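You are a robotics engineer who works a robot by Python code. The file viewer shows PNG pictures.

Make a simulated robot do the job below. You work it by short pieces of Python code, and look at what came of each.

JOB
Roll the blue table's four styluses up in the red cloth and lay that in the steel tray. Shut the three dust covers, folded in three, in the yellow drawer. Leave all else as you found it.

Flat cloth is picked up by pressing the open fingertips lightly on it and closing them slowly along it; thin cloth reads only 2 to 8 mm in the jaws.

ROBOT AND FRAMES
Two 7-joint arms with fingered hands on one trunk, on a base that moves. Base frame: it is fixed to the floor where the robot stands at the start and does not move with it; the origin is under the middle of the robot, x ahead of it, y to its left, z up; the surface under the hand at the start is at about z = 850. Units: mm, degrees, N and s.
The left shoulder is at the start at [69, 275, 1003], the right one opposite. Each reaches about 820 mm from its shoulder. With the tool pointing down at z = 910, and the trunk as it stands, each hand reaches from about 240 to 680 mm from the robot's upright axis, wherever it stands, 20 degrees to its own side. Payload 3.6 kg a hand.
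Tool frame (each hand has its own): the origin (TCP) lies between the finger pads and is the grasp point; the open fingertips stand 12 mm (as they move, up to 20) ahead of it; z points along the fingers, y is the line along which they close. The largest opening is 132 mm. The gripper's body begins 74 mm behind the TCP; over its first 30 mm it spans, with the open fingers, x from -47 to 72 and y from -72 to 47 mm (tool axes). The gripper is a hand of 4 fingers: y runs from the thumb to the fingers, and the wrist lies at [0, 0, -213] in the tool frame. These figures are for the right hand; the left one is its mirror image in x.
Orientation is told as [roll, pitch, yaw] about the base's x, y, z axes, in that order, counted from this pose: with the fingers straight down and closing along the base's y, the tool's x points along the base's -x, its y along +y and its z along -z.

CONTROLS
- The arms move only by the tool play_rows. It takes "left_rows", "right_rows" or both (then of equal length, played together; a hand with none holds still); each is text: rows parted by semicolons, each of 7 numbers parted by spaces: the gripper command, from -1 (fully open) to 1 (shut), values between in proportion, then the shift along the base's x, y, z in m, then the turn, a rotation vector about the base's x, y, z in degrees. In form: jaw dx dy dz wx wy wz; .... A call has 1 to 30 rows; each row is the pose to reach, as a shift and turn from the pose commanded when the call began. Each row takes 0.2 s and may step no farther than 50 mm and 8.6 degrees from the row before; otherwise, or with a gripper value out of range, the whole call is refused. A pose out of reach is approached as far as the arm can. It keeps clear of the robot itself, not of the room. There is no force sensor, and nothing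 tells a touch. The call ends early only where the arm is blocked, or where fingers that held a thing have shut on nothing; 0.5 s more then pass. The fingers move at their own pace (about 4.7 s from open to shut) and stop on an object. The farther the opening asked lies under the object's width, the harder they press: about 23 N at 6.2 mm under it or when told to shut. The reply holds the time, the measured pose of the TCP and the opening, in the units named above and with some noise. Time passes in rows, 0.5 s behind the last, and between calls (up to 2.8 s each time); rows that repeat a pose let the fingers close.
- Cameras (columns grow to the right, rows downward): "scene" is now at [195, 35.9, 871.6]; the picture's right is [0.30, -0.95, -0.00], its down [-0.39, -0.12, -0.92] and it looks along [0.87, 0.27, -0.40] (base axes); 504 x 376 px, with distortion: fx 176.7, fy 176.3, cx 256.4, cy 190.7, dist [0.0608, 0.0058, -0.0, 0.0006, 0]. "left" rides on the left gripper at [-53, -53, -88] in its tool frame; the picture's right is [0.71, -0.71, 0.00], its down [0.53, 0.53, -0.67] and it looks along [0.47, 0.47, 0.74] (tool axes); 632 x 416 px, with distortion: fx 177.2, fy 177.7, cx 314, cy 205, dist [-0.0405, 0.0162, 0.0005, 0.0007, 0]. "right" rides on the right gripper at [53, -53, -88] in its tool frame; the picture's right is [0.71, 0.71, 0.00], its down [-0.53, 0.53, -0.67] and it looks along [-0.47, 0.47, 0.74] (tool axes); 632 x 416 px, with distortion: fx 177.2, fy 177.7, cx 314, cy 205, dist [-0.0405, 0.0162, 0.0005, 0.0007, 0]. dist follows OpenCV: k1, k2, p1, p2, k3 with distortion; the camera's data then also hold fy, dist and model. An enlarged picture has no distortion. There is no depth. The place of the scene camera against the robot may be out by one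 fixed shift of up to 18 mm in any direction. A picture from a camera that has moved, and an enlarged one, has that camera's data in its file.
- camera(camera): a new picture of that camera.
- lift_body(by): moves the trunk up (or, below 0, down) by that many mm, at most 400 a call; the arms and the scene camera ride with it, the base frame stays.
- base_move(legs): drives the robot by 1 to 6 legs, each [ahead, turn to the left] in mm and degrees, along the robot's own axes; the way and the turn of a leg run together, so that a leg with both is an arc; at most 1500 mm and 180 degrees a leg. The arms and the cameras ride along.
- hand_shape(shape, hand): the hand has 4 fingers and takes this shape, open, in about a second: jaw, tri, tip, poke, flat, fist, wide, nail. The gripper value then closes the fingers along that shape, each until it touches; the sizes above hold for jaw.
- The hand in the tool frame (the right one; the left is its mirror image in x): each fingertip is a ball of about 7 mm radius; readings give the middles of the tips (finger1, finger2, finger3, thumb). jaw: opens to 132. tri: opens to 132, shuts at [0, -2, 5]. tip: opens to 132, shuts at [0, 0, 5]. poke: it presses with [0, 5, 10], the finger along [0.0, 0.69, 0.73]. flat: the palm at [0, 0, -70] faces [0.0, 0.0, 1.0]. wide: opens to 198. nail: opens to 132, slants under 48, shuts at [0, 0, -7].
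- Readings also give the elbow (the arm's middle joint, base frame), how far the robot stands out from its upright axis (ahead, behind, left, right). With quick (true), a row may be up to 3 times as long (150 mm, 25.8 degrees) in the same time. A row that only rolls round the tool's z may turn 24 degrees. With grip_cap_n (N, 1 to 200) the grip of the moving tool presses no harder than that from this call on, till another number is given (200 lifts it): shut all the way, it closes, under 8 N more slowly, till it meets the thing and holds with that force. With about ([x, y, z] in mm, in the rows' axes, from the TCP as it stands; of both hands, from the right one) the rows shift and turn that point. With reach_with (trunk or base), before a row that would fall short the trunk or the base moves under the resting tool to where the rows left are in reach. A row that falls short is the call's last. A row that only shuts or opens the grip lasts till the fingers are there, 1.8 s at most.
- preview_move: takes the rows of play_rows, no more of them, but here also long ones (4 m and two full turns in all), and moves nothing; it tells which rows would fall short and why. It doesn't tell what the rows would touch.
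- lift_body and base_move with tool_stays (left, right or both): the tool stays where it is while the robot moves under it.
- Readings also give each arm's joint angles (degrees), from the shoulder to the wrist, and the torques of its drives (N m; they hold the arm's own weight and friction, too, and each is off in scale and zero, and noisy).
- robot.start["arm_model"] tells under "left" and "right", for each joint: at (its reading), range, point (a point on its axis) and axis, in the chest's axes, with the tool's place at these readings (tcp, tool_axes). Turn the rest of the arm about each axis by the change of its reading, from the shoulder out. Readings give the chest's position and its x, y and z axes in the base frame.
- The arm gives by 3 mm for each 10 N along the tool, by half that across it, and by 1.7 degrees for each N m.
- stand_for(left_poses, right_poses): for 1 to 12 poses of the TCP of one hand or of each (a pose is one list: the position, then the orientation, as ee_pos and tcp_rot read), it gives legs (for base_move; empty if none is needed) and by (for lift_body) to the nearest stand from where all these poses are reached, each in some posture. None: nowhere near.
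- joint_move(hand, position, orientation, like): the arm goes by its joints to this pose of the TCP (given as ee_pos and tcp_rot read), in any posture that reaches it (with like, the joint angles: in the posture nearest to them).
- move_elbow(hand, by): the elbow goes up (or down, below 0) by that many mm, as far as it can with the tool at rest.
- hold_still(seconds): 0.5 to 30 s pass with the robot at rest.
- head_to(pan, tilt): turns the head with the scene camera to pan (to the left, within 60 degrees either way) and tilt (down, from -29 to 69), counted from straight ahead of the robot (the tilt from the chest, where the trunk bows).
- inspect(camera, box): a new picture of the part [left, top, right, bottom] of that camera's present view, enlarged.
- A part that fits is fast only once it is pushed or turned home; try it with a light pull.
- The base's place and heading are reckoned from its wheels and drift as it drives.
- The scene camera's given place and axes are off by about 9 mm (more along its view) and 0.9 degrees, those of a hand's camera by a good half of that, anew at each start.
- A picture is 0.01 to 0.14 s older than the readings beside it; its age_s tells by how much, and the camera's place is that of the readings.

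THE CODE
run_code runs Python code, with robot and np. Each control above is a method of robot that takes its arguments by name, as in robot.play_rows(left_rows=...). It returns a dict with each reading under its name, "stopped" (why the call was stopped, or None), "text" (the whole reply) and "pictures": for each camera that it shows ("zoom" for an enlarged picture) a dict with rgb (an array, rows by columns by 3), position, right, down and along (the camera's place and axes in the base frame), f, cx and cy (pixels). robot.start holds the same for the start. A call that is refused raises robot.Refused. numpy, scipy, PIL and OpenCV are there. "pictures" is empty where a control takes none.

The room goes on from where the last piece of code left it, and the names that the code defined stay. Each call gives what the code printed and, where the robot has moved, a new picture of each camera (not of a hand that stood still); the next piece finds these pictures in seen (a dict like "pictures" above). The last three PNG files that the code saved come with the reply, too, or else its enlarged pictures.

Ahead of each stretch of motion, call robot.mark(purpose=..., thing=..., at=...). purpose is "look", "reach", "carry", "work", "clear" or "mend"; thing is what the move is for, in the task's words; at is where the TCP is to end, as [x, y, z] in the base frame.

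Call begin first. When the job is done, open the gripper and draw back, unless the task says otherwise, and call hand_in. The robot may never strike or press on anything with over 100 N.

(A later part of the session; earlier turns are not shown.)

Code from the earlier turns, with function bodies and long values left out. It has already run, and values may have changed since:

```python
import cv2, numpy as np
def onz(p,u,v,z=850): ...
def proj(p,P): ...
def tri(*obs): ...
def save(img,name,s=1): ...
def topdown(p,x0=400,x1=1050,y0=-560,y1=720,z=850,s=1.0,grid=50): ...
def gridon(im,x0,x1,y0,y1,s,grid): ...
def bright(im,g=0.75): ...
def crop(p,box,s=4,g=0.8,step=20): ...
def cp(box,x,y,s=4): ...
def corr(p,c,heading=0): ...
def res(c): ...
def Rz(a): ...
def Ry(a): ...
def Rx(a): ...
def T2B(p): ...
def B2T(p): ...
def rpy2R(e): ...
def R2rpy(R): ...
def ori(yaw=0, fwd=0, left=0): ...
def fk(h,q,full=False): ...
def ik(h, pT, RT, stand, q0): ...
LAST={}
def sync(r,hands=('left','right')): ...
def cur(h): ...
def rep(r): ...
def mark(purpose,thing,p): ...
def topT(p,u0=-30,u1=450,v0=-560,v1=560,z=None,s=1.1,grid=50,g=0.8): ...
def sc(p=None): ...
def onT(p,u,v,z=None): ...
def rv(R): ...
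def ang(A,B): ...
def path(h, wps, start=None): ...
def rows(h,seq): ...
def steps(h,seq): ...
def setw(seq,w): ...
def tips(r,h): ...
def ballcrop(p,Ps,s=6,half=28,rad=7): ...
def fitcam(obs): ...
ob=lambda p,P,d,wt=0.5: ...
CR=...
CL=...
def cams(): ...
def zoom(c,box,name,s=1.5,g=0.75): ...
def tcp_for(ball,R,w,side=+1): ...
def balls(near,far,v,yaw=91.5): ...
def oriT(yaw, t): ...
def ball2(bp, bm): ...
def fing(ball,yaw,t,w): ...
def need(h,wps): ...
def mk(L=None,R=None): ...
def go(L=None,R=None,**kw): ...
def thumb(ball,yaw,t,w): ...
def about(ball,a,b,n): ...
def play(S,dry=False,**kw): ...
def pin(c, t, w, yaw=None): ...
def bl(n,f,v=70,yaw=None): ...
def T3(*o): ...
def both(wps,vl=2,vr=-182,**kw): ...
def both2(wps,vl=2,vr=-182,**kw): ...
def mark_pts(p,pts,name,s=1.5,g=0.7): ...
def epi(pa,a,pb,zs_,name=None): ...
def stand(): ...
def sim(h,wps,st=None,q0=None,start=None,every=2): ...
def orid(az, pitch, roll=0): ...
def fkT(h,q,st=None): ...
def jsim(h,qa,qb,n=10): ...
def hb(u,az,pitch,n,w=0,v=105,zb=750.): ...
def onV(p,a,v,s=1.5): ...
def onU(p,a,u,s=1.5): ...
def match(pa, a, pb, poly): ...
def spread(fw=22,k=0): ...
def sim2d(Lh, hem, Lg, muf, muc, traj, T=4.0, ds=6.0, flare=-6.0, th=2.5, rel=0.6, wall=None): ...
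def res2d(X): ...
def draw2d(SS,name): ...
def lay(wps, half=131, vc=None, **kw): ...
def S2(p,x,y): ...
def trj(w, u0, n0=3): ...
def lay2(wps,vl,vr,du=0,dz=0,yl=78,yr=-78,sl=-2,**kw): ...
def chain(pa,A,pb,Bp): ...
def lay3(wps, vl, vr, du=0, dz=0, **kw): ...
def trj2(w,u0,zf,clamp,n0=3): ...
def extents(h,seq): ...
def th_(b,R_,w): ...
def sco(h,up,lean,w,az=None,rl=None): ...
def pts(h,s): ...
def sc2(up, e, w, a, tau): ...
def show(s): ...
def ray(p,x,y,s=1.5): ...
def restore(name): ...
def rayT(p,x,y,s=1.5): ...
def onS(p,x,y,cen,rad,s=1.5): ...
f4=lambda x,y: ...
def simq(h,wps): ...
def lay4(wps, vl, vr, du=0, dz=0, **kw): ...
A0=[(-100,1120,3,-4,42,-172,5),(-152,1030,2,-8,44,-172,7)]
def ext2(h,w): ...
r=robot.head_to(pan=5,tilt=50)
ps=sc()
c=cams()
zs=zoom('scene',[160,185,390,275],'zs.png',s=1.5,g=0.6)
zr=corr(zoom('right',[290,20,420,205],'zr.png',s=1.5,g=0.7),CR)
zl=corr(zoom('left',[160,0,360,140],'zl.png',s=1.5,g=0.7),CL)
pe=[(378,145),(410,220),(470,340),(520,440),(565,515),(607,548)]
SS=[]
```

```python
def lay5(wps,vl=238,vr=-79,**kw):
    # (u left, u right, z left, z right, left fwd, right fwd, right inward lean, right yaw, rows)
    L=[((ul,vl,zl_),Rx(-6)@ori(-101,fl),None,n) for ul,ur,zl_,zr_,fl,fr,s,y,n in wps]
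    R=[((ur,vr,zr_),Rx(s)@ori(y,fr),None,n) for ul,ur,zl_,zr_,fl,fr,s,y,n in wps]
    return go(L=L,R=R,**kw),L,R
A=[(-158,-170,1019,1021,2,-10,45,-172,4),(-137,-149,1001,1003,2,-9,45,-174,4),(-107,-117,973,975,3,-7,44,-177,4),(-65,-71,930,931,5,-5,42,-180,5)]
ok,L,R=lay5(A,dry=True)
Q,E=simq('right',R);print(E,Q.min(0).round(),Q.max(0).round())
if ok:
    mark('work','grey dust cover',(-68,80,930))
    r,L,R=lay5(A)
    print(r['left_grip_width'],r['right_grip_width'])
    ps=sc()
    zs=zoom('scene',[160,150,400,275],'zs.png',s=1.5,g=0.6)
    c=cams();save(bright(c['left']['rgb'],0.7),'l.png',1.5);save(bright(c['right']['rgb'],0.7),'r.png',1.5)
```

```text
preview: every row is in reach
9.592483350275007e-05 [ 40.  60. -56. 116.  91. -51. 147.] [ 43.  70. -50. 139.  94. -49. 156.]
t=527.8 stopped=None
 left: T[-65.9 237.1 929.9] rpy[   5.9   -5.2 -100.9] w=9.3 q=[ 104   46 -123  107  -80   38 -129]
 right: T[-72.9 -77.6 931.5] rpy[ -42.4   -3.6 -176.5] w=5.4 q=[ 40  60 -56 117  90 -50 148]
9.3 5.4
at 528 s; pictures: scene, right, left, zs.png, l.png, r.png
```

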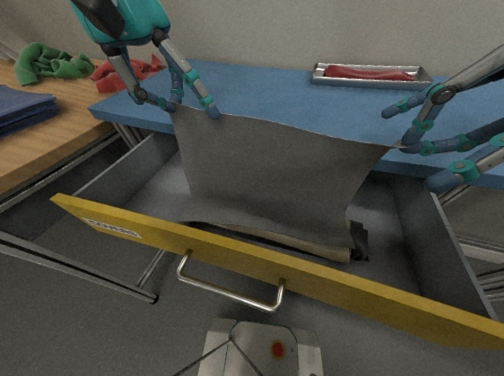

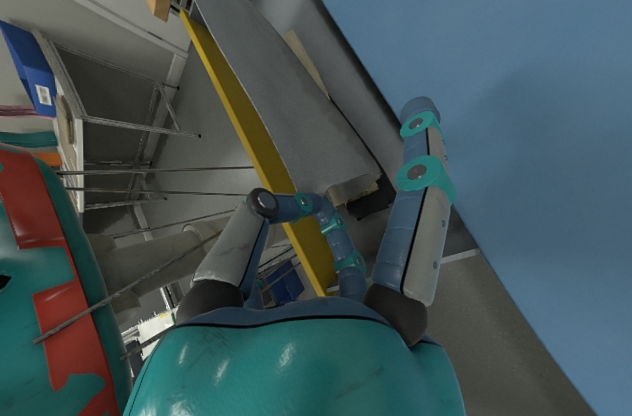

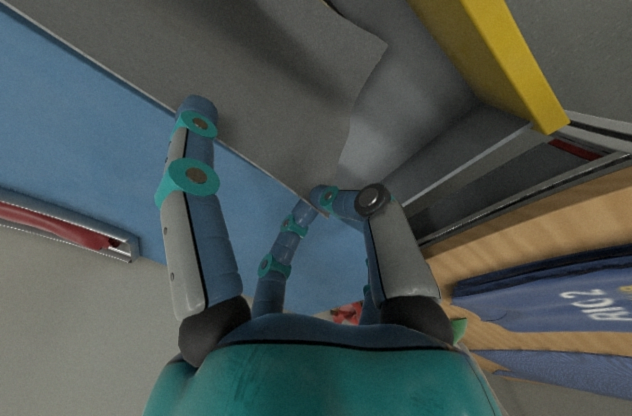

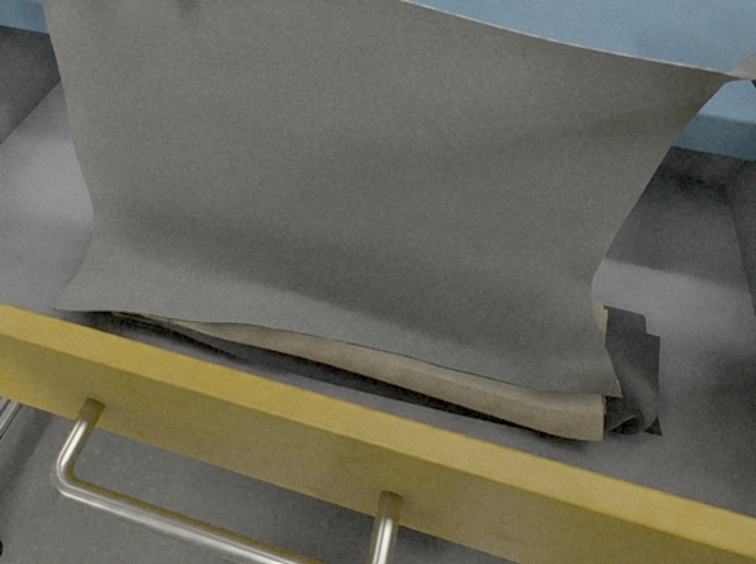

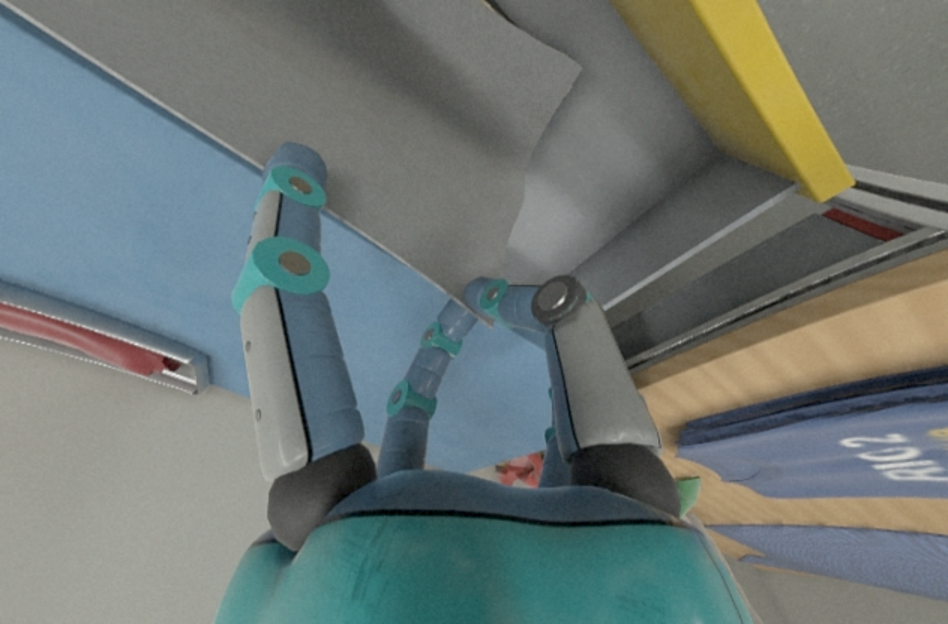

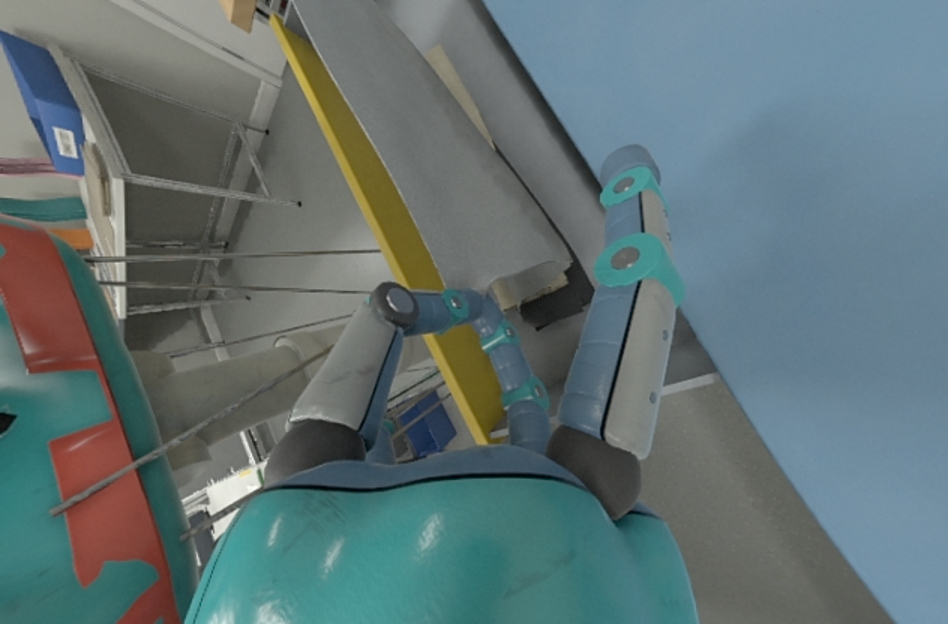

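```python
zr=corr(zoom('right',[310,140,410,225],'zr.png',s=1.5,g=0.7),CR)
print('BL',T3((zs,53,307),(c['left'],581,68)))
for z_ in(745,752): print(z_,[onT(zs,x/1.5,y/1.5,z_).round().tolist() for x,y in((53,307),(130,312),(250,324),(400,355),(520,382),(620,397))])
ple=[(581,68),(570,92),(545,128),(530,160),(522,200),(510,240)]
print('left side',[match(zs,a,c['left'],ple) for a in[(75,278),(90,245),(93,215),(80,165),(62,90)]])
```

```text
BL (array([-162.9,  239.9,  743.9]), 0.3)
745 [[-163.0, 239.0, 745.0], [-153.0, 191.0, 745.0], [-141.0, 117.0, 745.0], [-137.0, 27.0, 745.0], [-135.0, -41.0, 745.0], [-129.0, -95.0, 745.0]]
752 [[-166.0, 234.0, 752.0], [-157.0, 188.0, 752.0], [-145.0, 116.0, 752.0], [-140.0, 27.0, 752.0], [-139.0, -39.0, 752.0], [-133.0, -92.0, 752.0]]
left side [(array([-132.4,  247.2,  729.6]), 0.0), (array([-104.6,  251.6,  729.5]), 0.0), (array([-82.8, 259.8, 735. ]), 0.0), (array([-73.9, 261.1, 777.1]), 0.0), (array([-66.6, 257.6, 835.4]), 0.1)]
at 528 s; pictures: zr.png
```

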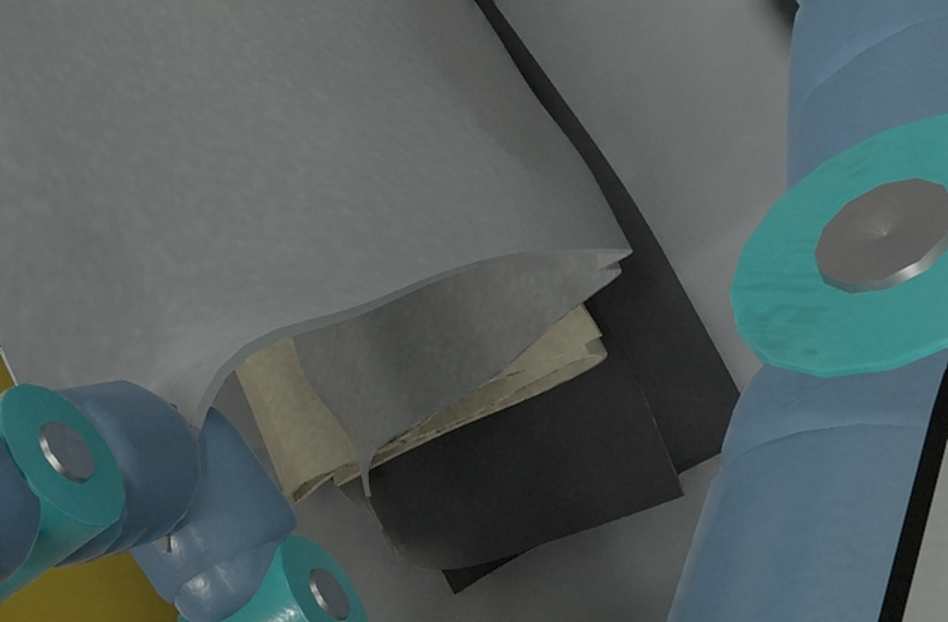

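```python
B=[(-107,-97,890,896,2,-10,40,-177,5),(-170,-157,838,849,-2,-22,38,-176,6),(-138,-123,803,814,3,-17,35,-176,5),(-88,-78,771,782,8,0,32,-176,5)]
WL=[(-65,930,0)]+[(b[0],b[2],b[-1]) for b in B];WR=[(-71,931,0)]+[(b[1],b[3],b[-1]) for b in B]
for nm,W1,u0,zf in(('L',WL,-155,738),('R',WR,-139,750)):
  for Lg in(13,17):
    s=sim2l(263,12,Lg,0.8,0.8,trj2(W1,u0,zf,0),T=4.6,ds=5.,rel=0.6,th=3.);print(nm,Lg,res2d(s[-1]))
ok,L,R=lay5(B,dry=True)
Q,E=simq('right',R);print(E,Q.min(0).round(),Q.max(0).round())
S=mk(L,R)
for p_,R_,w_ in S['right'][8::2]: print(np.round(p_),[np.round(p_+R_@np.array(x)).tolist() for x in([78,0,4],[-78,0,4],[-66,0,-30],[66,0,-30],[53,-53,-88])])
ext2('left',L)
```

```text
L 13 (array([ 8., 91., -1., 85., 17.]), array([0.3, 0.7]))
L 17 (array([ 7., 88., -3., 82., 19.]), array([0.3, 0.7]))
R 13 (array([-24.,  73.,  -6.,  80.,  16.]), array([0.4, 0.7]))
R 17 (array([-25.,  71.,  -9.,  70.,  20.]), array([0.4, 0.7]))
preview: every row is in reach
0.00025026734152785275 [ 33.  48. -66. 102.  66. -56. 133.] [ 40.  60. -56. 116.  95. -45. 149.]
[-144.  -79.  864.] [[-72.0, -58.0, 846.0], [-220.0, -96.0, 877.0], [-198.0, -113.0, 900.0], [-73.0, -81.0, 873.0], [-70.0, -78.0, 953.0]]
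[-157.  -79.  849.] [[-86.0, -54.0, 826.0], [-231.0, -99.0, 866.0], [-207.0, -115.0, 888.0], [-85.0, -77.0, 854.0], [-78.0, -73.0, 934.0]]
[-149.  -79.  835.] [[-77.0, -56.0, 813.0], [-223.0, -97.0, 850.0], [-200.0, -113.0, 872.0], [-77.0, -79.0, 842.0], [-72.0, -73.0, 921.0]]
[-131.  -79.  821.] [[-59.0, -58.0, 801.0], [-207.0, -95.0, 834.0], [-185.0, -111.0, 858.0], [-60.0, -80.0, 830.0], [-57.0, -73.0, 909.0]]
[-114.  -79.  807.] [[-39.0, -61.0, 791.0], [-190.0, -92.0, 816.0], [-170.0, -109.0, 841.0], [-43.0, -82.0, 820.0], [-44.0, -74.0, 899.0]]
[-92. -79. 791.] [[-15.0, -68.0, 784.0], [-170.0, -86.0, 792.0], [-154.0, -103.0, 820.0], [-24.0, -88.0, 813.0], [-34.0, -76.0, 891.0]]
[-78. -79. 782.] [[-0.0, -72.0, 781.0], [-156.0, -81.0, 776.0], [-144.0, -99.0, 805.0], [-12.0, -91.0, 810.0], [-29.0, -78.0, 887.0]]
[-107.  238.  890.] [[-92.0, 314.0, 879.0], [-122.0, 161.0, 894.0], [-59.0, 232.0, 921.0], [-157.0, 250.0, 915.0], [-172.0, 205.0, 980.0]]
[-170.  238.  838.] [[-155.0, 314.0, 826.0], [-185.0, 161.0, 843.0], [-120.0, 231.0, 865.0], [-218.0, 251.0, 867.0], [-229.0, 206.0, 932.0]]
[-138.  238.  803.] [[-123.0, 314.0, 792.0], [-153.0, 161.0, 806.0], [-90.0, 232.0, 834.0], [-188.0, 250.0, 827.0], [-205.0, 205.0, 892.0]]
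[-88. 238. 771.] [[-73.0, 314.0, 761.0], [-102.0, 161.0, 773.0], [-43.0, 232.0, 806.0], [-141.0, 250.0, 791.0], [-162.0, 205.0, 853.0]]
at 528 s; pictures: scene
```

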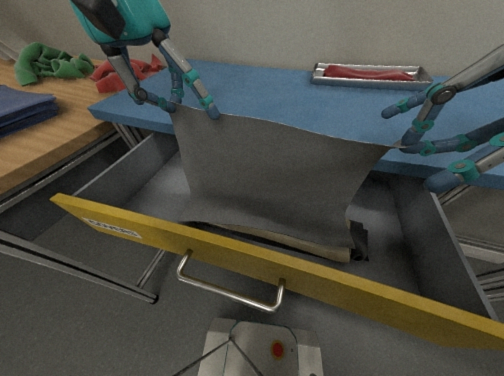

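```python
B=[(-107,-95,890,897,2,-10,40,-177,5),(-170,-155,838,849,-3,-22,38,-176,6),(-138,-123,803,814,-1,-18,35,-175,5),(-88,-82,771,782,8,1,32,-173,5)]
WR=[(-64,931,0)]+[(b[1],b[3],b[-1]) for b in B]
for Lh in(245,252):
  for Lg in(13,17):
    s=sim2l(Lh,275-Lh,Lg,0.8,0.8,trj2(WR,-139,750,0),T=4.6,ds=5.,rel=0.6,th=3.);print(Lh,Lg,res2d(s[-1]))
print(lay5(B,dry=True)[0])
```

```text
245 13 (array([ 2., 76., -7., 94., 16.]), array([0.3, 0.6]))
245 17 (array([ 1., 78., -2., 93., 20.]), array([0.3, 0.6]))
252 13 (array([-3., 77., -7., 89., 16.]), array([0.3, 0.6]))
252 17 (array([-4., 76., -4., 90., 20.]), array([0.3, 0.6]))
preview: every row is in reach
True
at 528 s; pictures: scene
```

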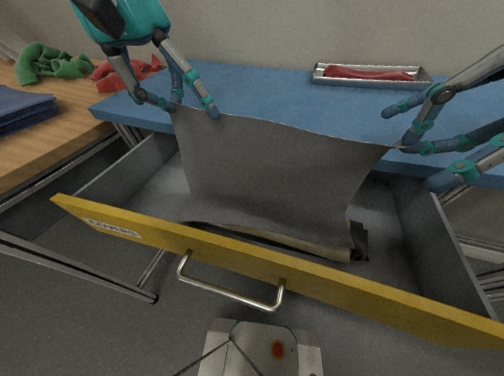

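```python
B=[(-106,-90,889,889,2,-10,40,-177,5),(-170,-155,837,843,-3,-24,38,-176,6),(-138,-123,803,811,-1,-20,35,-175,5),(-88,-82,771,782,8,1,32,-173,5)]
WR=[(-64,931,0)]+[(b[1],b[3],b[-1]) for b in B]
s=sim2l(248,27,15,0.8,0.8,trj2(WR,-139,750,0),T=4.6,ds=5.,rel=0.6,th=3.);print(res2d(s[-1]))
ok,L,R=lay5(B,dry=True);S=mk(L,R)
idle=np.array([p_+R_@np.array([-78,0,4]) for p_,R_,w_ in S['right']])
d=[np.hypot(max(0,x[0]+205,-226-x[0]),max(0,x[2]-820)) for x in idle];print(np.round(d))
if ok and min(d)>11:
    mark('work','grey dust cover',(-85,80,776))
    r=play(S)
    print(r['left_grip_width'],r['right_grip_width'],r['right_fingertips'],r['left_fingertips'])
    ps=sc()
    zs=zoom('scene',[160,160,400,275],'zs.png',s=1.5,g=0.6)
    c=cams();save(bright(c['left']['rgb'],0.7),'l.png',1.5)
    zr=corr(zoom('right',[200,60,440,260],'zr.png',s=1.5,g=0.7),CR)
```

```text
(array([-4., 80., -1., 92., 17.]), array([0.3, 0.6]))
preview: every row is in reach
[120. 112. 102.  92.  83.  74.  64.  57.  52.  47.  42.  34.  27.  20.  13.  10.  15.  24.  33.  41.  46.]
at 528 s; pictures: scene
```

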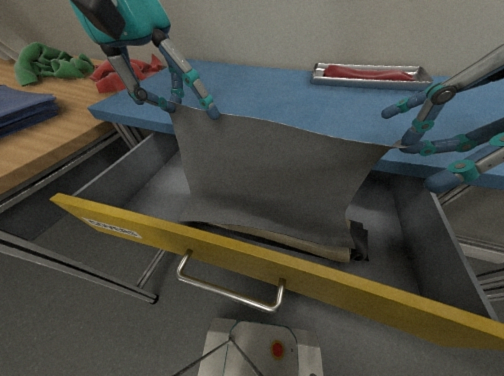

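```python
B=[(-106,-90,889,889,2,-10,40,-177,5),(-170,-155,837,844,-3,-26,38,-176,6),(-138,-121,803,814,-1,-27,35,-175,5),(-88,-82,771,782,8,1,32,-173,6)]
ok,L,R=lay5(B,dry=True);S=mk(L,R)
idle=np.array([p_+R_@np.array([-78,0,4]) for p_,R_,w_ in S['right']])
d=[np.hypot(max(0,x[0]+205,-226-x[0]),max(0,x[2]-820)) for x in idle];print(np.round(d))
print([np.round(p_+R_@np.array([53,-53,-88])).tolist() for p_,R_,w_ in S['right'][-9::2]])
if ok and min(d)>14:
    mark('work','grey dust cover',(-85,80,776))
    r=play(S)
    print(r['left_grip_width'],r['right_grip_width'],r['right_fingertips'],r['left_fingertips'])
    ps=sc()
    zs=zoom('scene',[160,160,400,275],'zs.png',s=1.5,g=0.6)
    c=cams();save(bright(c['left']['rgb'],0.7),'l.png',1.5)
    zr=corr(zoom('right',[200,60,440,260],'zr.png',s=1.5,g=0.7),CR)
```

```text
preview: every row is in reach
[120. 112. 102.  92.  83.  74.  65.  59.  55.  50.  45.  39.  33.  27.  22.  21.  20.  25.  31.  37.  42.  46.]
[[-55.0, -67.0, 905.0], [-38.0, -64.0, 893.0], [-32.0, -69.0, 889.0], [-34.0, -74.0, 890.0], [-37.0, -76.0, 889.0]]
t=533.1 stopped=None
 left: T[-89.6 236.8 771.1] rpy[   8.8   -4.1 -100.9] w=9.3 q=[  82   36 -123   97 -114   32 -108]
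 right: T[-84.3 -77.5 783.2] rpy[ -32.     4.2 -174.4] w=5.8 q=[ 35  49 -68 105  64 -44 149]
9.3 5.8 [[74.5, 0.3, 3.8], [0.0, 7.6, 3.4], [-75.9, -0.5, 3.6], [-0.4, 3.3, -0.1]] [[-76.1, -0.3, 4.1], [0.4, 4.2, 0.7], [75.0, 0.3, 5.0], [0.5, -5.0, 1.4]]
at 533 s; pictures: scene, right, left, zs.png, l.png, zr.png
```

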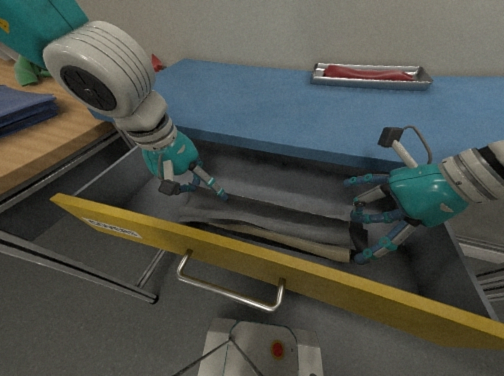

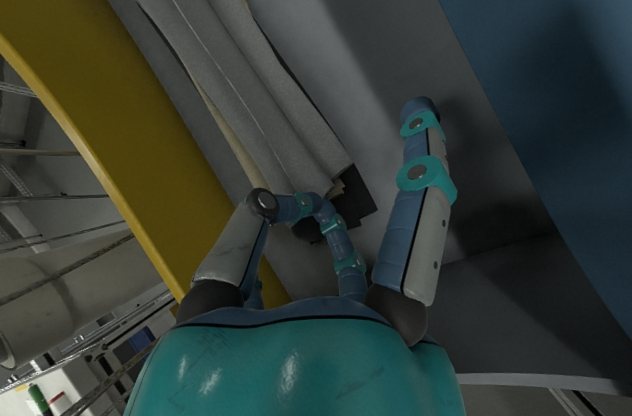

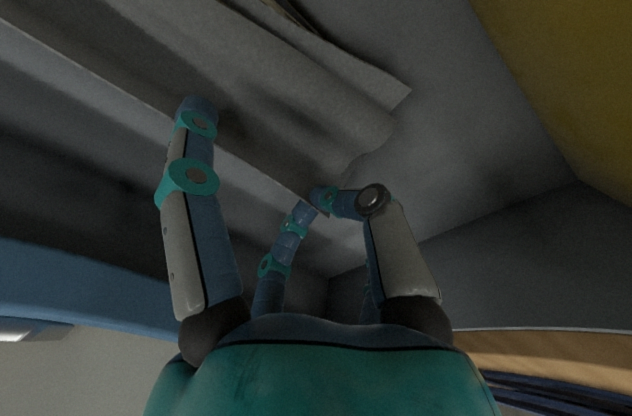

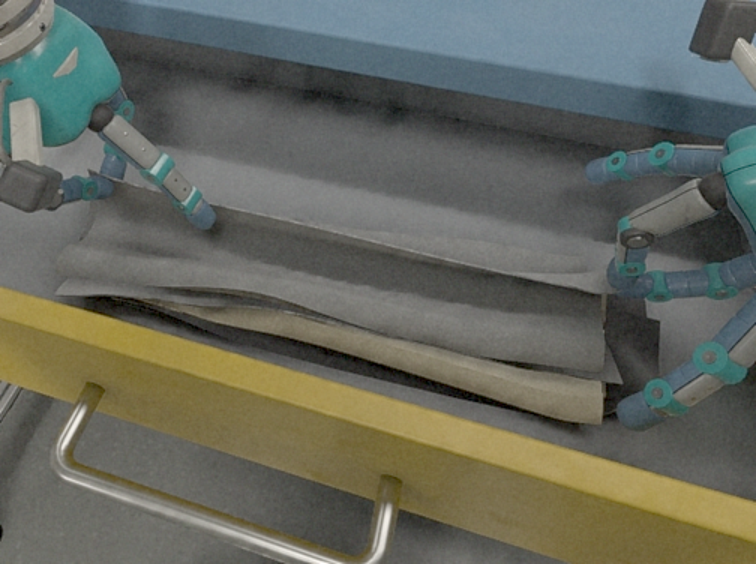

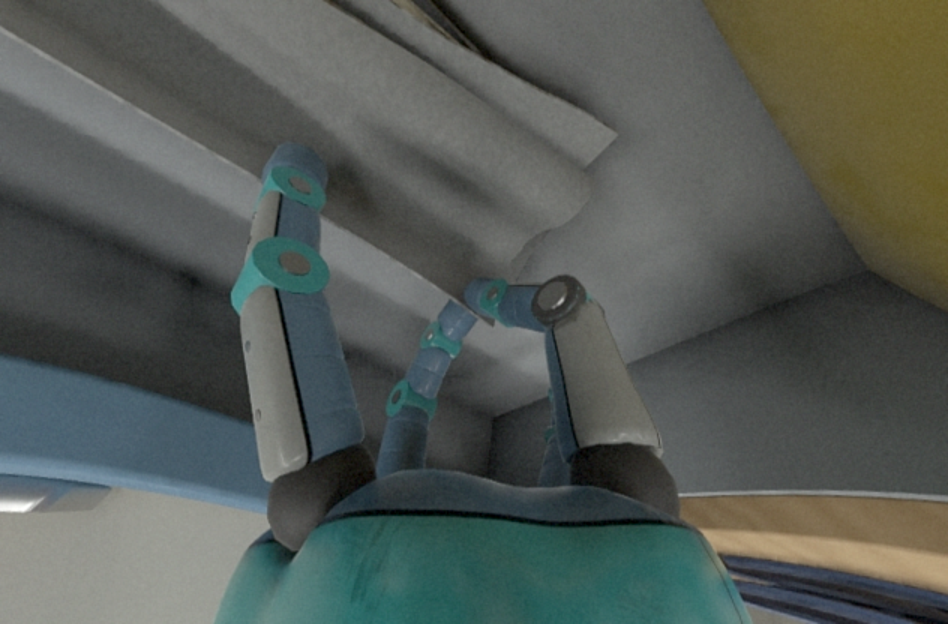

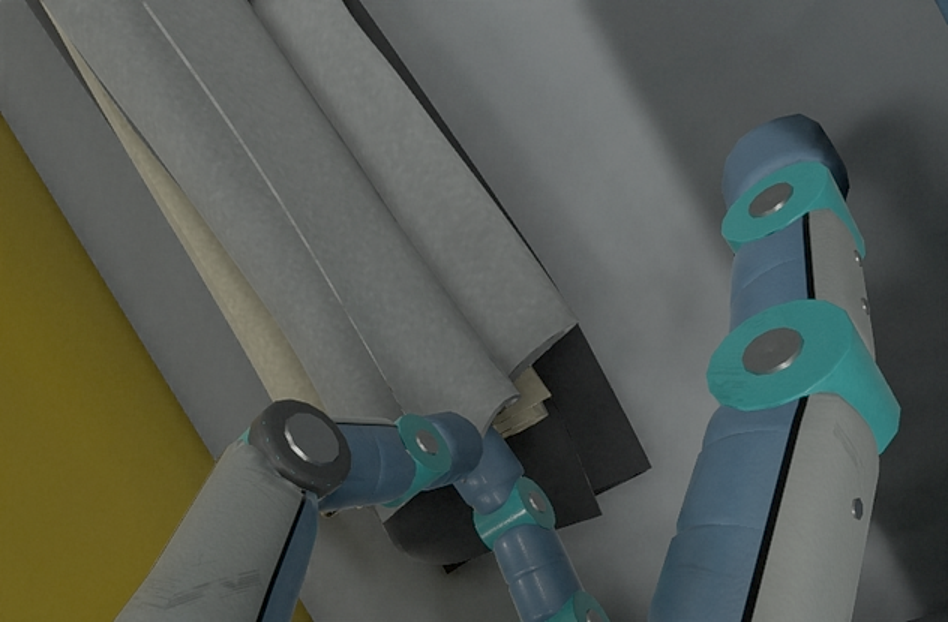

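```python
print('2nd crease',[onT(zs,x/1.5,y/1.5,z_).round().tolist() for x,y,z_ in((62,272,745),(200,286,755),(300,305,760),(450,345,762),(600,368,762))])
print('1st crease',[onT(zr,x/1.5,y/1.5,757).round().tolist() for x,y in((578,322),(500,215),(420,110),(345,5))])
print('top edge',[match(zs,a,zr,[(400,400),(340,300),(270,185),(200,85),(145,3)]) for a in[(560,285),(500,272),(440,258)]])
def slab(P): return np.hypot(np.maximum(0,-P[:,0]),np.maximum(0,np.maximum(823-P[:,2],P[:,2]-851)))
def front(P): return np.hypot(np.maximum(0,np.maximum(P[:,0]+205,-226-P[:,0])),np.maximum(0,P[:,2]-820))
def side(P): return np.hypot(np.maximum(0,np.maximum(P[:,1]+186,-200-P[:,1])),np.maximum(0,P[:,2]-815))
def clr(h,s):
    p_,R_,w_=s[:3];sg=1 if h=='right' else -1;o=78 if w_<12 else 96;zt=4 if w_<12 else -9
    t=np.linspace(0,1,7)[:,None];L_=[]
    for s_ in(1,-1):
        L_+=[np.array([s_*o,0,zt])*(1-t)+np.array([s_*(o-14),0,-32])*t,np.array([s_*(o-14),0,-32])*(1-t)+np.array([s_*40,0,-78])*t]
        L_+=[np.array([0,s_*(w_/2+7),5])*(1-t)+np.array([0,s_*(46+w_/4),-28])*t,np.array([0,s_*(46+w_/4),-28])*(1-t)+np.array([0,s_*35,-78])*t]
    P=np.array(p_,float)+np.vstack(L_)@R_.T;C=(np.array(p_,float)+R_@np.array([53*sg,-53,-88]))[None]
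    Bd=np.array(p_,float)+np.array([[0,0,-z] for z in(90,120,160,213)])@R_.T
    return [round(float(min(f(P).min()-10,f(C).min()-28,f(Bd).min()-48))) for f in(slab,front,side)]
print('now',clr('right',cur('right')),clr('left',cur('left')))
for u_ in(-70,-62):
  for z_ in(778,788):
    for y_,f_,s_ in((-173,2,32),(-160,4,35),(-150,4,35),(-150,10,35),(-140,8,30)):
        print(u_,z_,y_,f_,s_,clr('right',((u_,-80,z_),Rx(s_)@ori(y_,f_),0)),clr('right',((u_,-90,z_),Rx(s_)@ori(y_,f_),22)))
```

```text
2nd crease [[-149.0, 241.0, 745.0], [-140.0, 149.0, 755.0], [-139.0, 87.0, 760.0], [-142.0, 1.0, 762.0], [-134.0, -77.0, 762.0]]
1st crease [[-51.0, -69.0, 757.0], [-53.0, -37.0, 757.0], [-56.0, -6.0, 757.0], [-59.0, 24.0, 757.0]]
top edge [(array([-93.8, -53.8, 772.3]), 0.0), (array([-93.5, -20.6, 771.6]), 0.0), (array([-93.8,  14.1, 772.6]), 0.1)]
now [11, 36, 25] [40, 27, 337]
-70 778 -173 2 32 [3, 48, 22] [-6, 29, 14]
-70 778 -160 4 35 [2, 52, 18] [-10, 34, 10]
-70 778 -150 4 35 [3, 58, 18] [-10, 41, 10]
-70 778 -150 10 35 [2, 59, 18] [-10, 42, 10]
-70 778 -140 8 30 [7, 66, 25] [-10, 51, 17]
-70 788 -173 2 32 [-2, 48, 28] [-10, 29, 20]
-70 788 -160 4 35 [-3, 52, 24] [-10, 34, 16]
-70 788 -150 4 35 [-2, 58, 24] [-10, 41, 16]
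-70 788 -150 10 35 [-4, 59, 24] [-10, 42, 16]
-70 788 -140 8 30 [2, 66, 31] [-10, 51, 24]
-62 778 -173 2 32 [-3, 56, 22] [-10, 37, 14]
-62 778 -160 4 35 [-5, 60, 18] [-10, 42, 10]
-62 778 -150 4 35 [-3, 66, 18] [-10, 49, 10]
-62 778 -150 10 35 [-4, 67, 18] [-10, 50, 10]
-62 778 -140 8 30 [1, 74, 25] [-10, 59, 17]
-62 788 -173 2 32 [-8, 56, 28] [-10, 37, 20]
-62 788 -160 4 35 [-9, 60, 24] [-10, 42, 16]
-62 788 -150 4 35 [-8, 66, 24] [-10, 49, 16]
-62 788 -150 10 35 [-9, 67, 24] [-10, 50, 16]
-62 788 -140 8 30 [-5, 74, 31] [-10, 59, 24]
at 533 s; pictures: none, as the robot has not moved
```

```python
L=[((-77,238,766),Rx(-6)@ori(-101,12),0,3),((-73,240,766),None,20,4),((-72,258,772),None,24,3),((-76,261,790),None,26,3),((-90,262,835),Rx(-4)@ori(-98,12),28,4),((-115,245,890),Rx(-2)@ori(-95,12),32,4)]
R=[((-76,-80,779),Rx(32)@ori(-173,2),0,3),((-82,-80,779),None,0,4),((-86,-82,780),Rx(30)@ori(-172,1),18,4),((-89,-97,784),Rx(23)@ori(-164,0),20,3),((-98,-101,806),Rx(13)@ori(-136,2),24,5),((-104,-108,890),Rx(8)@ori(-118,5),30,5)]
S=mk(L,R)
print([clr('right',s) for s in S['right']])
print([clr('left',s)[:2] for s in S['left']])
print([round(float(min((p_+R_@np.array([s_*96,0,-9]))[2] for s_ in(1,-1)))) for p_,R_,w_ in S['right']])
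print(play(S,dry=True))
```

```text
[[10, 38, 25], [8, 40, 23], [7, 42, 23], [8, 41, 23], [9, 39, 23], [11, 37, 23], [12, 36, 23], [13, 35, 23], [14, 34, 23], [0, 15, 24], [0, 14, 25], [-1, 13, 25], [-1, 13, 22], [-1, 14, 20], [-1, 15, 22], [1, 17, 24], [5, 20, 24], [12, 24, 16], [19, 28, 9], [26, 32, 2], [36, 37, 6], [51, 50, 27], [68, 64, 47], [77, 74, 58]]
[[38, 26], [35, 25], [33, 26], [31, 27], [29, 28], [27, 29], [25, 30], [24, 30], [23, 31], [22, 32], [20, 33], [19, 35], [20, 37], [21, 41], [23, 45], [26, 50], [28, 56], [33, 55], [40, 56], [50, 58], [61, 63], [73, 70], [83, 75], [89, 79]]
[781, 779, 778, 778, 778, 778, 778, 778, 778, 779, 780, 780, 781, 782, 782, 784, 787, 791, 797, 810, 830, 852, 872, 883]
preview: every row is in reach
True
at 533 s; pictures: scene
```

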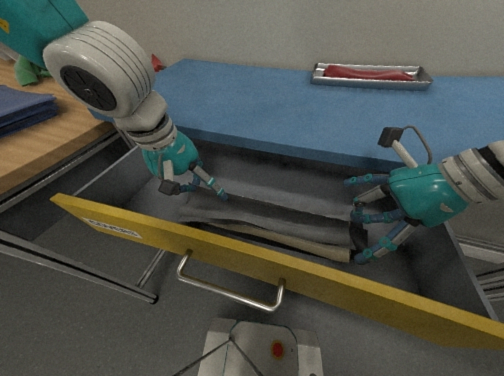

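```python
R=[((-76,-80,779),Rx(32)@ori(-173,2),0,3),((-82,-80,779),Rx(32)@ori(-168,4),0,4),((-87,-82,779),Rx(30)@ori(-163,5),18,4),((-90,-97,783),Rx(23)@ori(-157,4),20,3),((-100,-94,808),Rx(13)@ori(-134,3),24,5),((-104,-98,890),Rx(8)@ori(-118,5),30,5)]
S=mk(L,R)
C=np.array([clr('right',s) for s in S['right']]);print(C.T)
if C.min()>=3 and play(S,dry=True):
    mark('clear','grey dust cover',(-110,75,890))
    r=play(S)
    ps=sc()
    zs=zoom('scene',[160,160,400,275],'zs.png',s=1.5,g=0.6)
    zl=corr(zoom('left',[180,0,420,190],'zl.png',s=1.5,g=0.7),CL)
    zr=corr(zoom('right',[200,0,440,220],'zr.png',s=1.5,g=0.7),CR)
```

```text
[[10  8  7  8  9 11 12 13 14 -3 -2 -2 -1 -1  1  4 10 17 24 30 39 54 68 77]
 [38 40 42 41 40 38 37 36 35 16 16 16 16 16 17 19 22 25 28 32 37 50 65 74]
 [25 23 23 23 23 23 23 23 24 24 24 24 22 22 25 28 24 18 13  9 11 29 47 58]]
at 533 s; pictures: none, as the robot has not moved
```

```python
res=[]
for u_ in(-80,-84,-88):
  for y_ in(-185,-173,-160,-145):
    for f_ in(-12,-6,0):
      for s_ in(24,32,40):
        a=clr('right',((u_,-82,779),Rx(s_)@ori(y_,f_),18));b=clr('right',((u_-1,-96,782),Rx(s_-5)@ori(y_,f_),20))
        res.append((min(a+b),u_,y_,f_,s_,a,b))
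res.sort(key=lambda x:-x[0])
for u_ in(-80,-84,-88):
    for x in[x for x in res if x[1]==u_][:4]: print(x)
```

```text
(4, -80, -185, 0, 40, [7, 19, 9], [4, 18, 8])
(2, -80, -145, -12, 24, [2, 40, 33], [3, 39, 20])
(1, -80, -185, 0, 32, [4, 19, 21], [1, 18, 17])
(1, -80, -173, -12, 40, [2, 24, 9], [1, 23, 8])
(6, -84, -185, 0, 40, [9, 15, 9], [6, 14, 8])
(5, -84, -145, -12, 24, [5, 36, 33], [6, 35, 20])
(3, -84, -185, 0, 32, [7, 15, 21], [3, 14, 17])
(3, -84, -173, -12, 40, [4, 20, 9], [3, 19, 8])
(8, -88, -185, 0, 40, [12, 11, 9], [9, 10, 8])
(8, -88, -145, -12, 24, [8, 32, 33], [9, 31, 20])
(7, -88, -185, 0, 32, [9, 11, 21], [7, 10, 17])
(7, -88, -145, -6, 24, [7, 30, 34], [8, 29, 22])
at 533 s; pictures: none, as the robot has not moved
```

```python
R=[((-76,-80,779),Rx(34)@ori(-178,1),0,3),((-80,-80,779),Rx(37)@ori(-183,0),0,4),((-86,-82,779),Rx(38)@ori(-184,-2),18,4),((-89,-96,783),Rx(32)@ori(-178,-3),20,3),((-100,-94,808),Rx(15)@ori(-138,-3),24,5),((-104,-98,890),Rx(8)@ori(-118,5),30,5)]
S=mk(L,R)
C=np.array([clr('right',s) for s in S['right']]);print(C.T)
if C.min()>=3 and play(S,dry=True):
    mark('clear','grey dust cover',(-110,75,890))
    r=play(S)
    ps=sc()
    zs=zoom('scene',[160,160,400,275],'zs.png',s=1.5,g=0.6)
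    zl=corr(zoom('left',[180,0,420,190],'zl.png',s=1.5,g=0.7),CL)
    zr=corr(zoom('right',[200,0,440,220],'zr.png',s=1.5,g=0.7),CR)
```

```text
[[10  9  9 10 11 10  9  9  9  9  9  9  7  5  3  1  1  2  5 11 18 25 34 51 67 77]
 [37 40 41 41 40 38 37 36 34 15 14 12 12 11 10 10 11 13 16 20 24 29 35 49 64 74]
 [24 21 20 18 17 16 15 15 14 13 12 11 10 12 15 18 22 26 30 23 17 11 13 30 48 58]]
at 533 s; pictures: none, as the robot has not moved
```

```python
R[3]=((-92,-96,782),Rx(32)@ori(-178,-4),20,3);R[4]=((-103,-94,806),Rx(15)@ori(-138,-6),24,5)
S=mk(L,R)
C=np.array([clr('right',s) for s in S['right']]);print(C.min(0))
if C.min()>=3 and play(S,dry=True):
    mark('clear','grey dust cover',(-110,75,890))
    r=play(S)
    ps=sc()
    zs=zoom('scene',[160,160,400,275],'zs.png',s=1.5,g=0.6)
    zl=corr(zoom('left',[180,0,420,190],'zl.png',s=1.5,g=0.7),CL)
    zr=corr(zoom('right',[200,0,440,220],'zr.png',s=1.5,g=0.7),CR)
```

```text
[ 5  6 10]
preview: every row is in reach
t=538.7 stopped=None
 left: T[-116.4  245.1  891. ] rpy[ 11.9  -0.9 -95.1] w=29.8 q=[  95   49 -119  121 -117   45  -93]
 right: T[-105.9  -97.   890.9] rpy[   0.6    9.5 -118.4] w=28.5 q=[ 60  51 -79 126  60 -75 127]
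at 539 s; pictures: scene, right, left, zs.png, zl.png, zr.png
```

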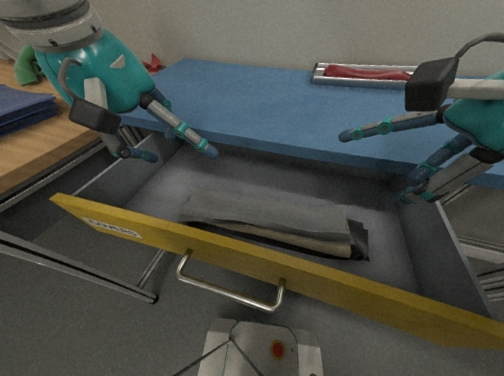

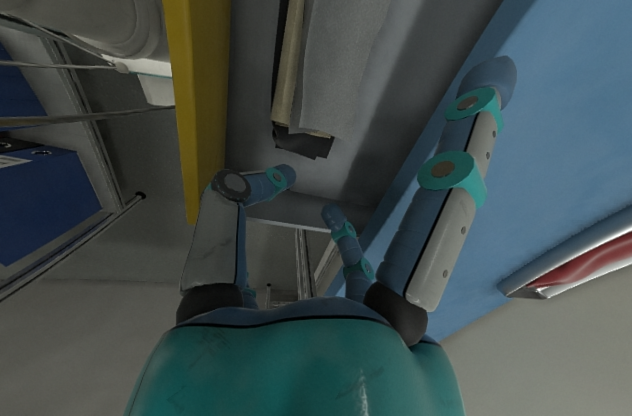

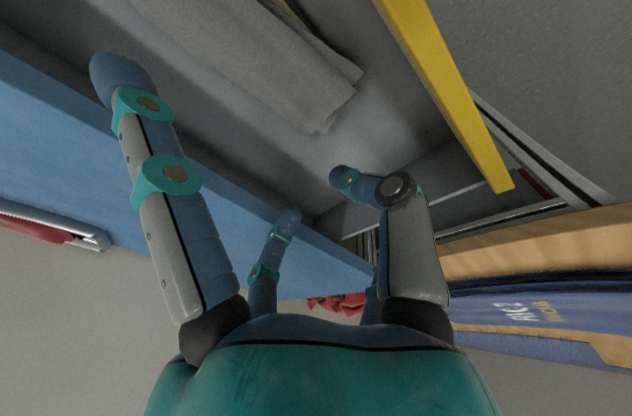

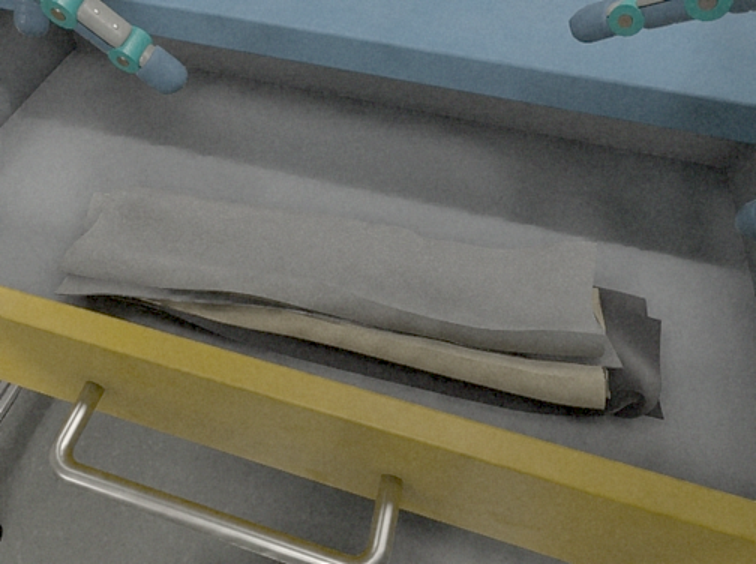

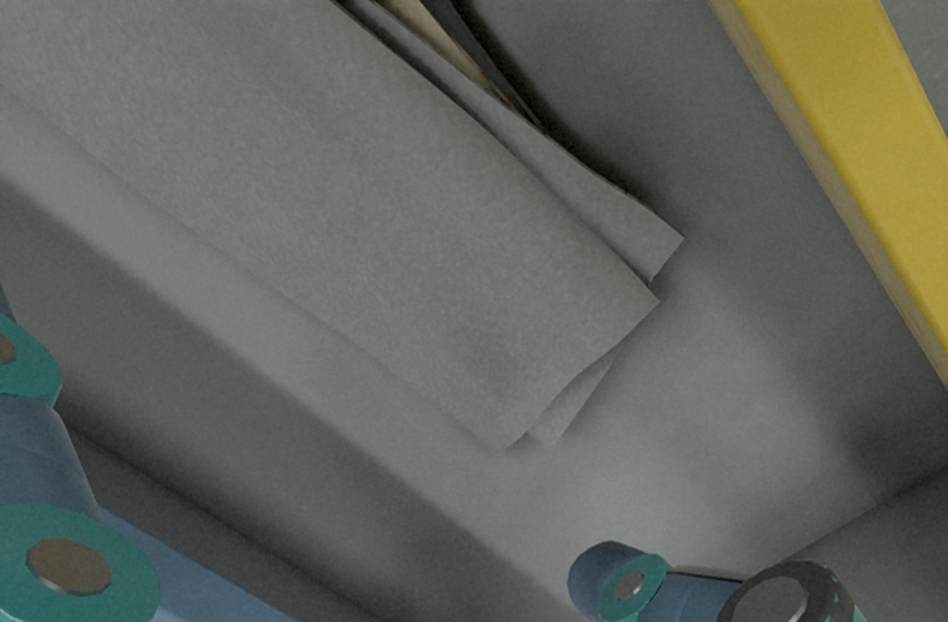

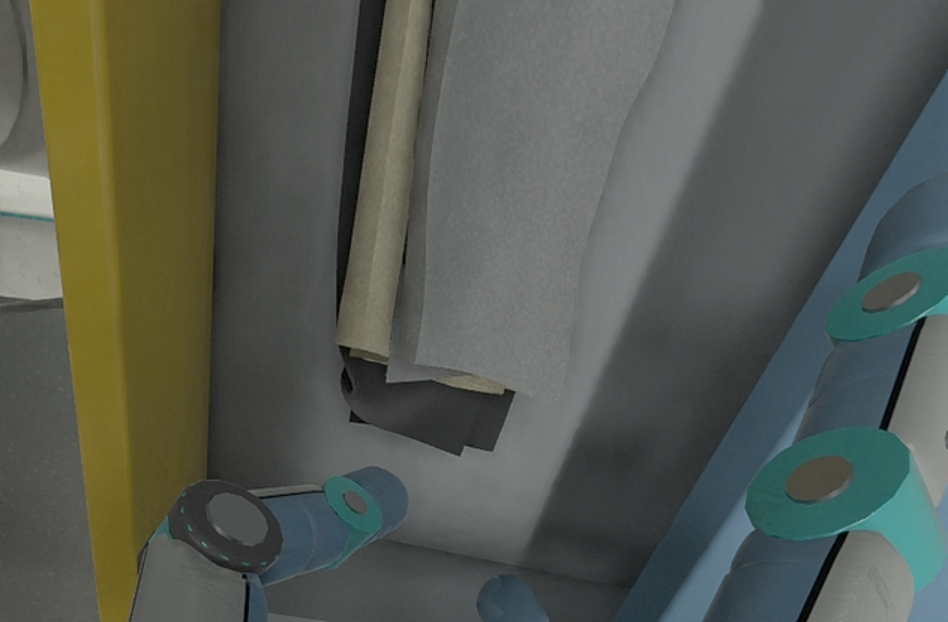

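```python
print('left end',T3((zs,55,293),(zl,684,238)),T3((zs,60,262),(zl,658,302)),T3((zs,135,189),(zl,503,452)),T3((zs,95,194),(zl,552,447)))
print('right end',T3((zs,622,367),(zr,386,383)),T3((zs,598,333),(zr,415,364)),T3((zs,597,243),(zr,560,406)))
save(topT(zs,-200,0,-160,290,z=755,s=2.0,g=0.6),'t.png',1)
print('bar',[onT(zs,x/1.5,y/1.5,750).round() for x,y in((75,480),(200,522),(330,560))],'posts',[onT(zs,x/1.5,y/1.5,750).round() for x,y in((93,392),(391,485))])
print('front top',[onT(zs,x/1.5,y/1.5,820).round() for x,y in((10,290),(400,396),(750,498),(10,312),(400,423),(750,530))])
```

```text
left end (array([-162.9,  241.1,  738.9]), 1.4) (array([-146. ,  246.6,  745.8]), 2.7) (array([-49.2, 249.7, 710.4]), 0.5) (array([-81.1, 258.3, 737.7]), 0.4)
right end (array([-122.5,  -91.5,  749.4]), 2.2) (array([-112.1,  -76.7,  760.7]), 0.7) (array([-38.8, -80.9, 751. ]), 2.5)
bar [array([-257.,  166.,  750.]), array([-257.,  101.,  750.]), array([-255.,   39.,  750.])] posts [array([-215.,  180.,  750.]), array([-217.,   18.,  750.])]
front top [array([-201.,  208.,  820.]), array([-202.,   25.,  820.]), array([-204., -105.,  820.]), array([-212.,  202.,  820.]), array([-212.,   23.,  820.]), array([-216., -103.,  820.])]
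at 539 s; pictures: t.png
```

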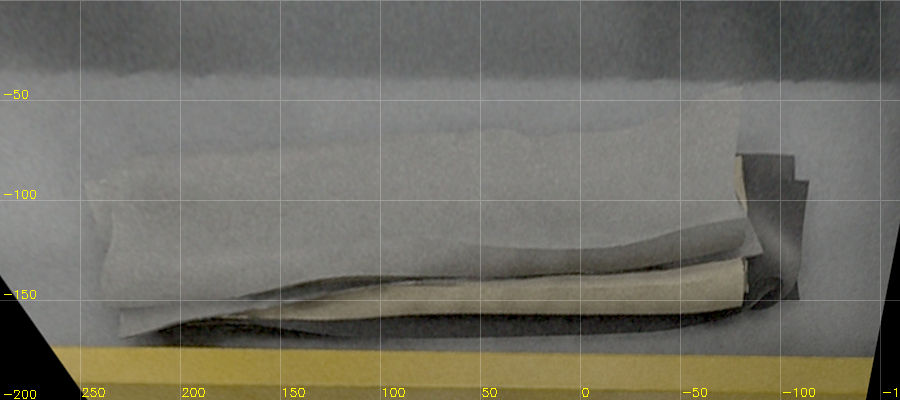

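```python
def hb2(u,az,pitch,n,w=0,v=104,zb=750.,ro=192):
    R_=orid(az,pitch,ro);return (np.array([u,v,zb])+R_[:,2]*3,R_,w,n)
for ro in(192,168):
    g=hb2(-260,3,51,4,30,ro=ro)
    Lw=[((-235,175,878),orid(-3,76,180),34,6),(g[0]-g[1][:,2]*42+[0,0,6],orid(3,57,ro),34,6),g,hb2(-215,1,46,4,ro=ro),hb2(-110,5,35,7,ro=ro),hb2(-20,8,25,7,ro=ro),hb2(3,8,24,4,ro=ro)]
    Q,E=simq('left',Lw);print(ro,E);print(Q[::5].round())
    print(go(L=Lw,dry=True))
    S=mk(Lw,None)
    print([clr('left',s)[:2] for s in S['left'][:18:2]],clr('left',S['left'][-1])[0])
```

```text
192 0.00034226032589656586
[[  93.   48. -119.  123. -121.   47.  -88.]
 [  85.   35. -114.  138. -137.   70.  -60.]
 [  69.    6. -124.  126. -157.   96.  -45.]
 [  69.   -4. -136.  112. -161.   93.  -37.]
 [  75.   -6. -139.  106. -161.   88.  -34.]
 [  76.   -6. -140.   94. -161.   84.  -35.]
 [  75.   -9. -142.   79. -161.   80.  -36.]
 [  73.  -10. -144.   67. -161.   74.  -38.]]
preview: left hand would fall short: row 5, 6, 7, 8 (row 5: the arm would meet the robot's body; short by 35.0 mm and 6.0 degrees; another posture of the arm reaches the last pose; with reach_with the robot looks for a place from which the rows are in reach)
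False
[[100, 70], [137, 47], [177, 43], [201, 42], [222, 19], [240, 20], [244, 19], [232, 6], [219, -8]] 12
168 0.0004017682569952006
[[  93.   48. -119.  123. -121.   47.  -88.]
 [  85.   35. -114.  138. -137.   70.  -60.]
 [  65.    9. -122.  127. -161.   98.  -30.]
 [  69.   -4. -136.  112. -161.   93.  -13.]
 [  75.   -6. -139.  106. -161.   88.  -10.]
 [  76.   -6. -140.   94. -161.   84.  -11.]
 [  75.   -9. -142.   79. -161.   80.  -12.]
 [  73.  -10. -144.   67. -161.   74.  -14.]]
preview: left hand would fall short: row 5, 6, 7, 8 (row 5: the arm would meet the robot's body; short by 36.0 mm and 8.0 degrees; another posture of the arm reaches the last pose; with reach_with the robot looks for a place from which the rows are in reach)
False
[[100, 70], [137, 47], [177, 43], [201, 42], [222, 19], [241, 21], [245, 20], [234, 7], [220, -7]] 12
at 539 s; pictures: scene
```

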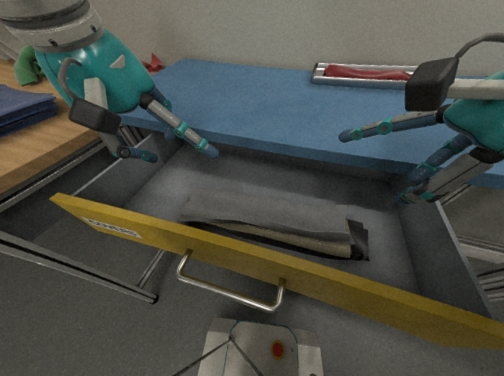

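```python
def pv(h,w):
    S=mk(w,None) if h=='left' else mk(None,w)
    s=S[h];n=len(s);k=max(1,int(np.ceil(n/30)));idx=list(range(n-1,-1,-k))[::-1]
    t=robot.preview_move(**{h+'_rows':rows(h,[s[i] for i in idx])})['text']
    return 'OK' if 'every row is in reach' in t else f'k={k} '+t.split('\n')[0][:170]
for az,v_,pt in((-20,120,51),(-35,120,48),(-35,135,42),(-20,135,58)):
    g=hb2(-260,az,pt,4,30,v=v_)
    Lw=[((-225,200,878),orid(az*0.6,76,183),34,6),(g[0]-g[1][:,2]*42+[0,0,6],orid(az,pt+6,192),34,6),g,hb2(-110,az*0.6,35,10,v=v_),hb2(-20,az*0.4,25,7,v=v_),hb2(3,az*0.4,24,4,v=v_)]
    Q,E=simq('left',Lw);print('left',az,v_,pt,round(E,1),Q.min(0).round(),Q.max(0).round(),pv('left',Lw))
for az,v_,pt in((25,85,51),(35,85,48),(40,70,42)):
    g=hb2(-260,az,pt,4,30,v=v_,ro=168)
    Rw=[((-220,0,880),orid(az*0.3,76,180),34,6),(g[0]-g[1][:,2]*42+[0,0,6],orid(az,pt+6,168),34,6),g,hb2(-110,az*0.7,35,10,v=v_,ro=168),hb2(-20,az*0.5,25,7,v=v_,ro=168),hb2(3,az*0.5,24,4,v=v_,ro=168)]
    Q,E=simq('right',Rw);print('right',az,v_,pt,round(E,1),Q.min(0).round(),Q.max(0).round(),pv('right',Rw))
```

```text
left -20 120 51 30.0 [  79.  -14. -144.   74. -161.   46.  -90.] [ 101.   48. -118.  141. -121.   82.  -21.] k=2 left hand would fall short: row 6, 7, 8, 9, 10, 11, 12, 13, 14, 15, 16, 17, 18, 19 (row 6: joint 5 at its end (1 is at the shoulder); short by 41.0 mm and 8.0 degrees; an
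left -35 120 48 38.0 [  -1.   18. -125.   70. -161.   11. -169.] [  94.   48.  -48.  141. -121.   79.  -77.] k=2 left hand would fall short: row 5, 6, 7, 8, 9, 10, 11, 12, 13, 14, 15, 16, 17, 18, 19 (row 5: joint 4, 5 at its end (1 is at the shoulder); short by 11.0 mm and 3.0 degre
left -35 135 42 36.1 [  -4.   20. -130.   72. -161.   11. -169.] [  94.   50.  -48.  141. -121.   78.  -69.] k=2 left hand would fall short: row 5, 6, 7, 8, 9, 10, 11, 12, 13, 14, 15, 16, 17, 18, 19 (row 5: joint 4, 5 at its end (1 is at the shoulder); short by 20.0 mm and 6.0 degre
left -20 135 58 33.0 [  77.  -10. -144.   75. -161.   46.  -90.] [  96.   48. -118.  140. -121.   77.  -30.] k=2 left hand would fall short: row 6, 7, 8, 9, 10, 11, 12, 13, 14, 15, 16, 17, 18, 19 (row 6: joint 5 at its end (1 is at the shoulder); short by 15.0 mm and 3.0 degrees; an
right 25 85 51 0.0 [  61.  -11. -129.   60.    7.  -96.  121.] [ 70.  48. -81. 129.  58. -74. 128.] k=2 right hand would fall short: row 4, 5, 6, 7, 8 (row 4: the arm would meet the robot's body; short by 14.0 mm and 4.0 degrees; another posture of the arm reaches the last 
right 35 85 48 0.0 [  61.   -9. -128.   64.    1.  -94.  117.] [ 70.  48. -81. 129.  58. -72. 128.] k=2 right hand would fall short: row 5, 6, 7, 8, 9 (row 5: the arm would meet the robot's body; short by 31.0 mm and 11.0 degrees; another posture of the arm reaches the last
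right 40 70 42 0.0 [  61.   -8. -133.   68.   -2.  -94.  119.] [ 70.  48. -81. 129.  58. -72. 129.] k=2 right hand would fall short: row 4, 5, 6, 7, 8, 9, 10, 11 (row 4: the arm would meet the robot's body; short by 7.0 mm and 3.0 degrees; another posture of the arm reaches
at 539 s; pictures: scene
```

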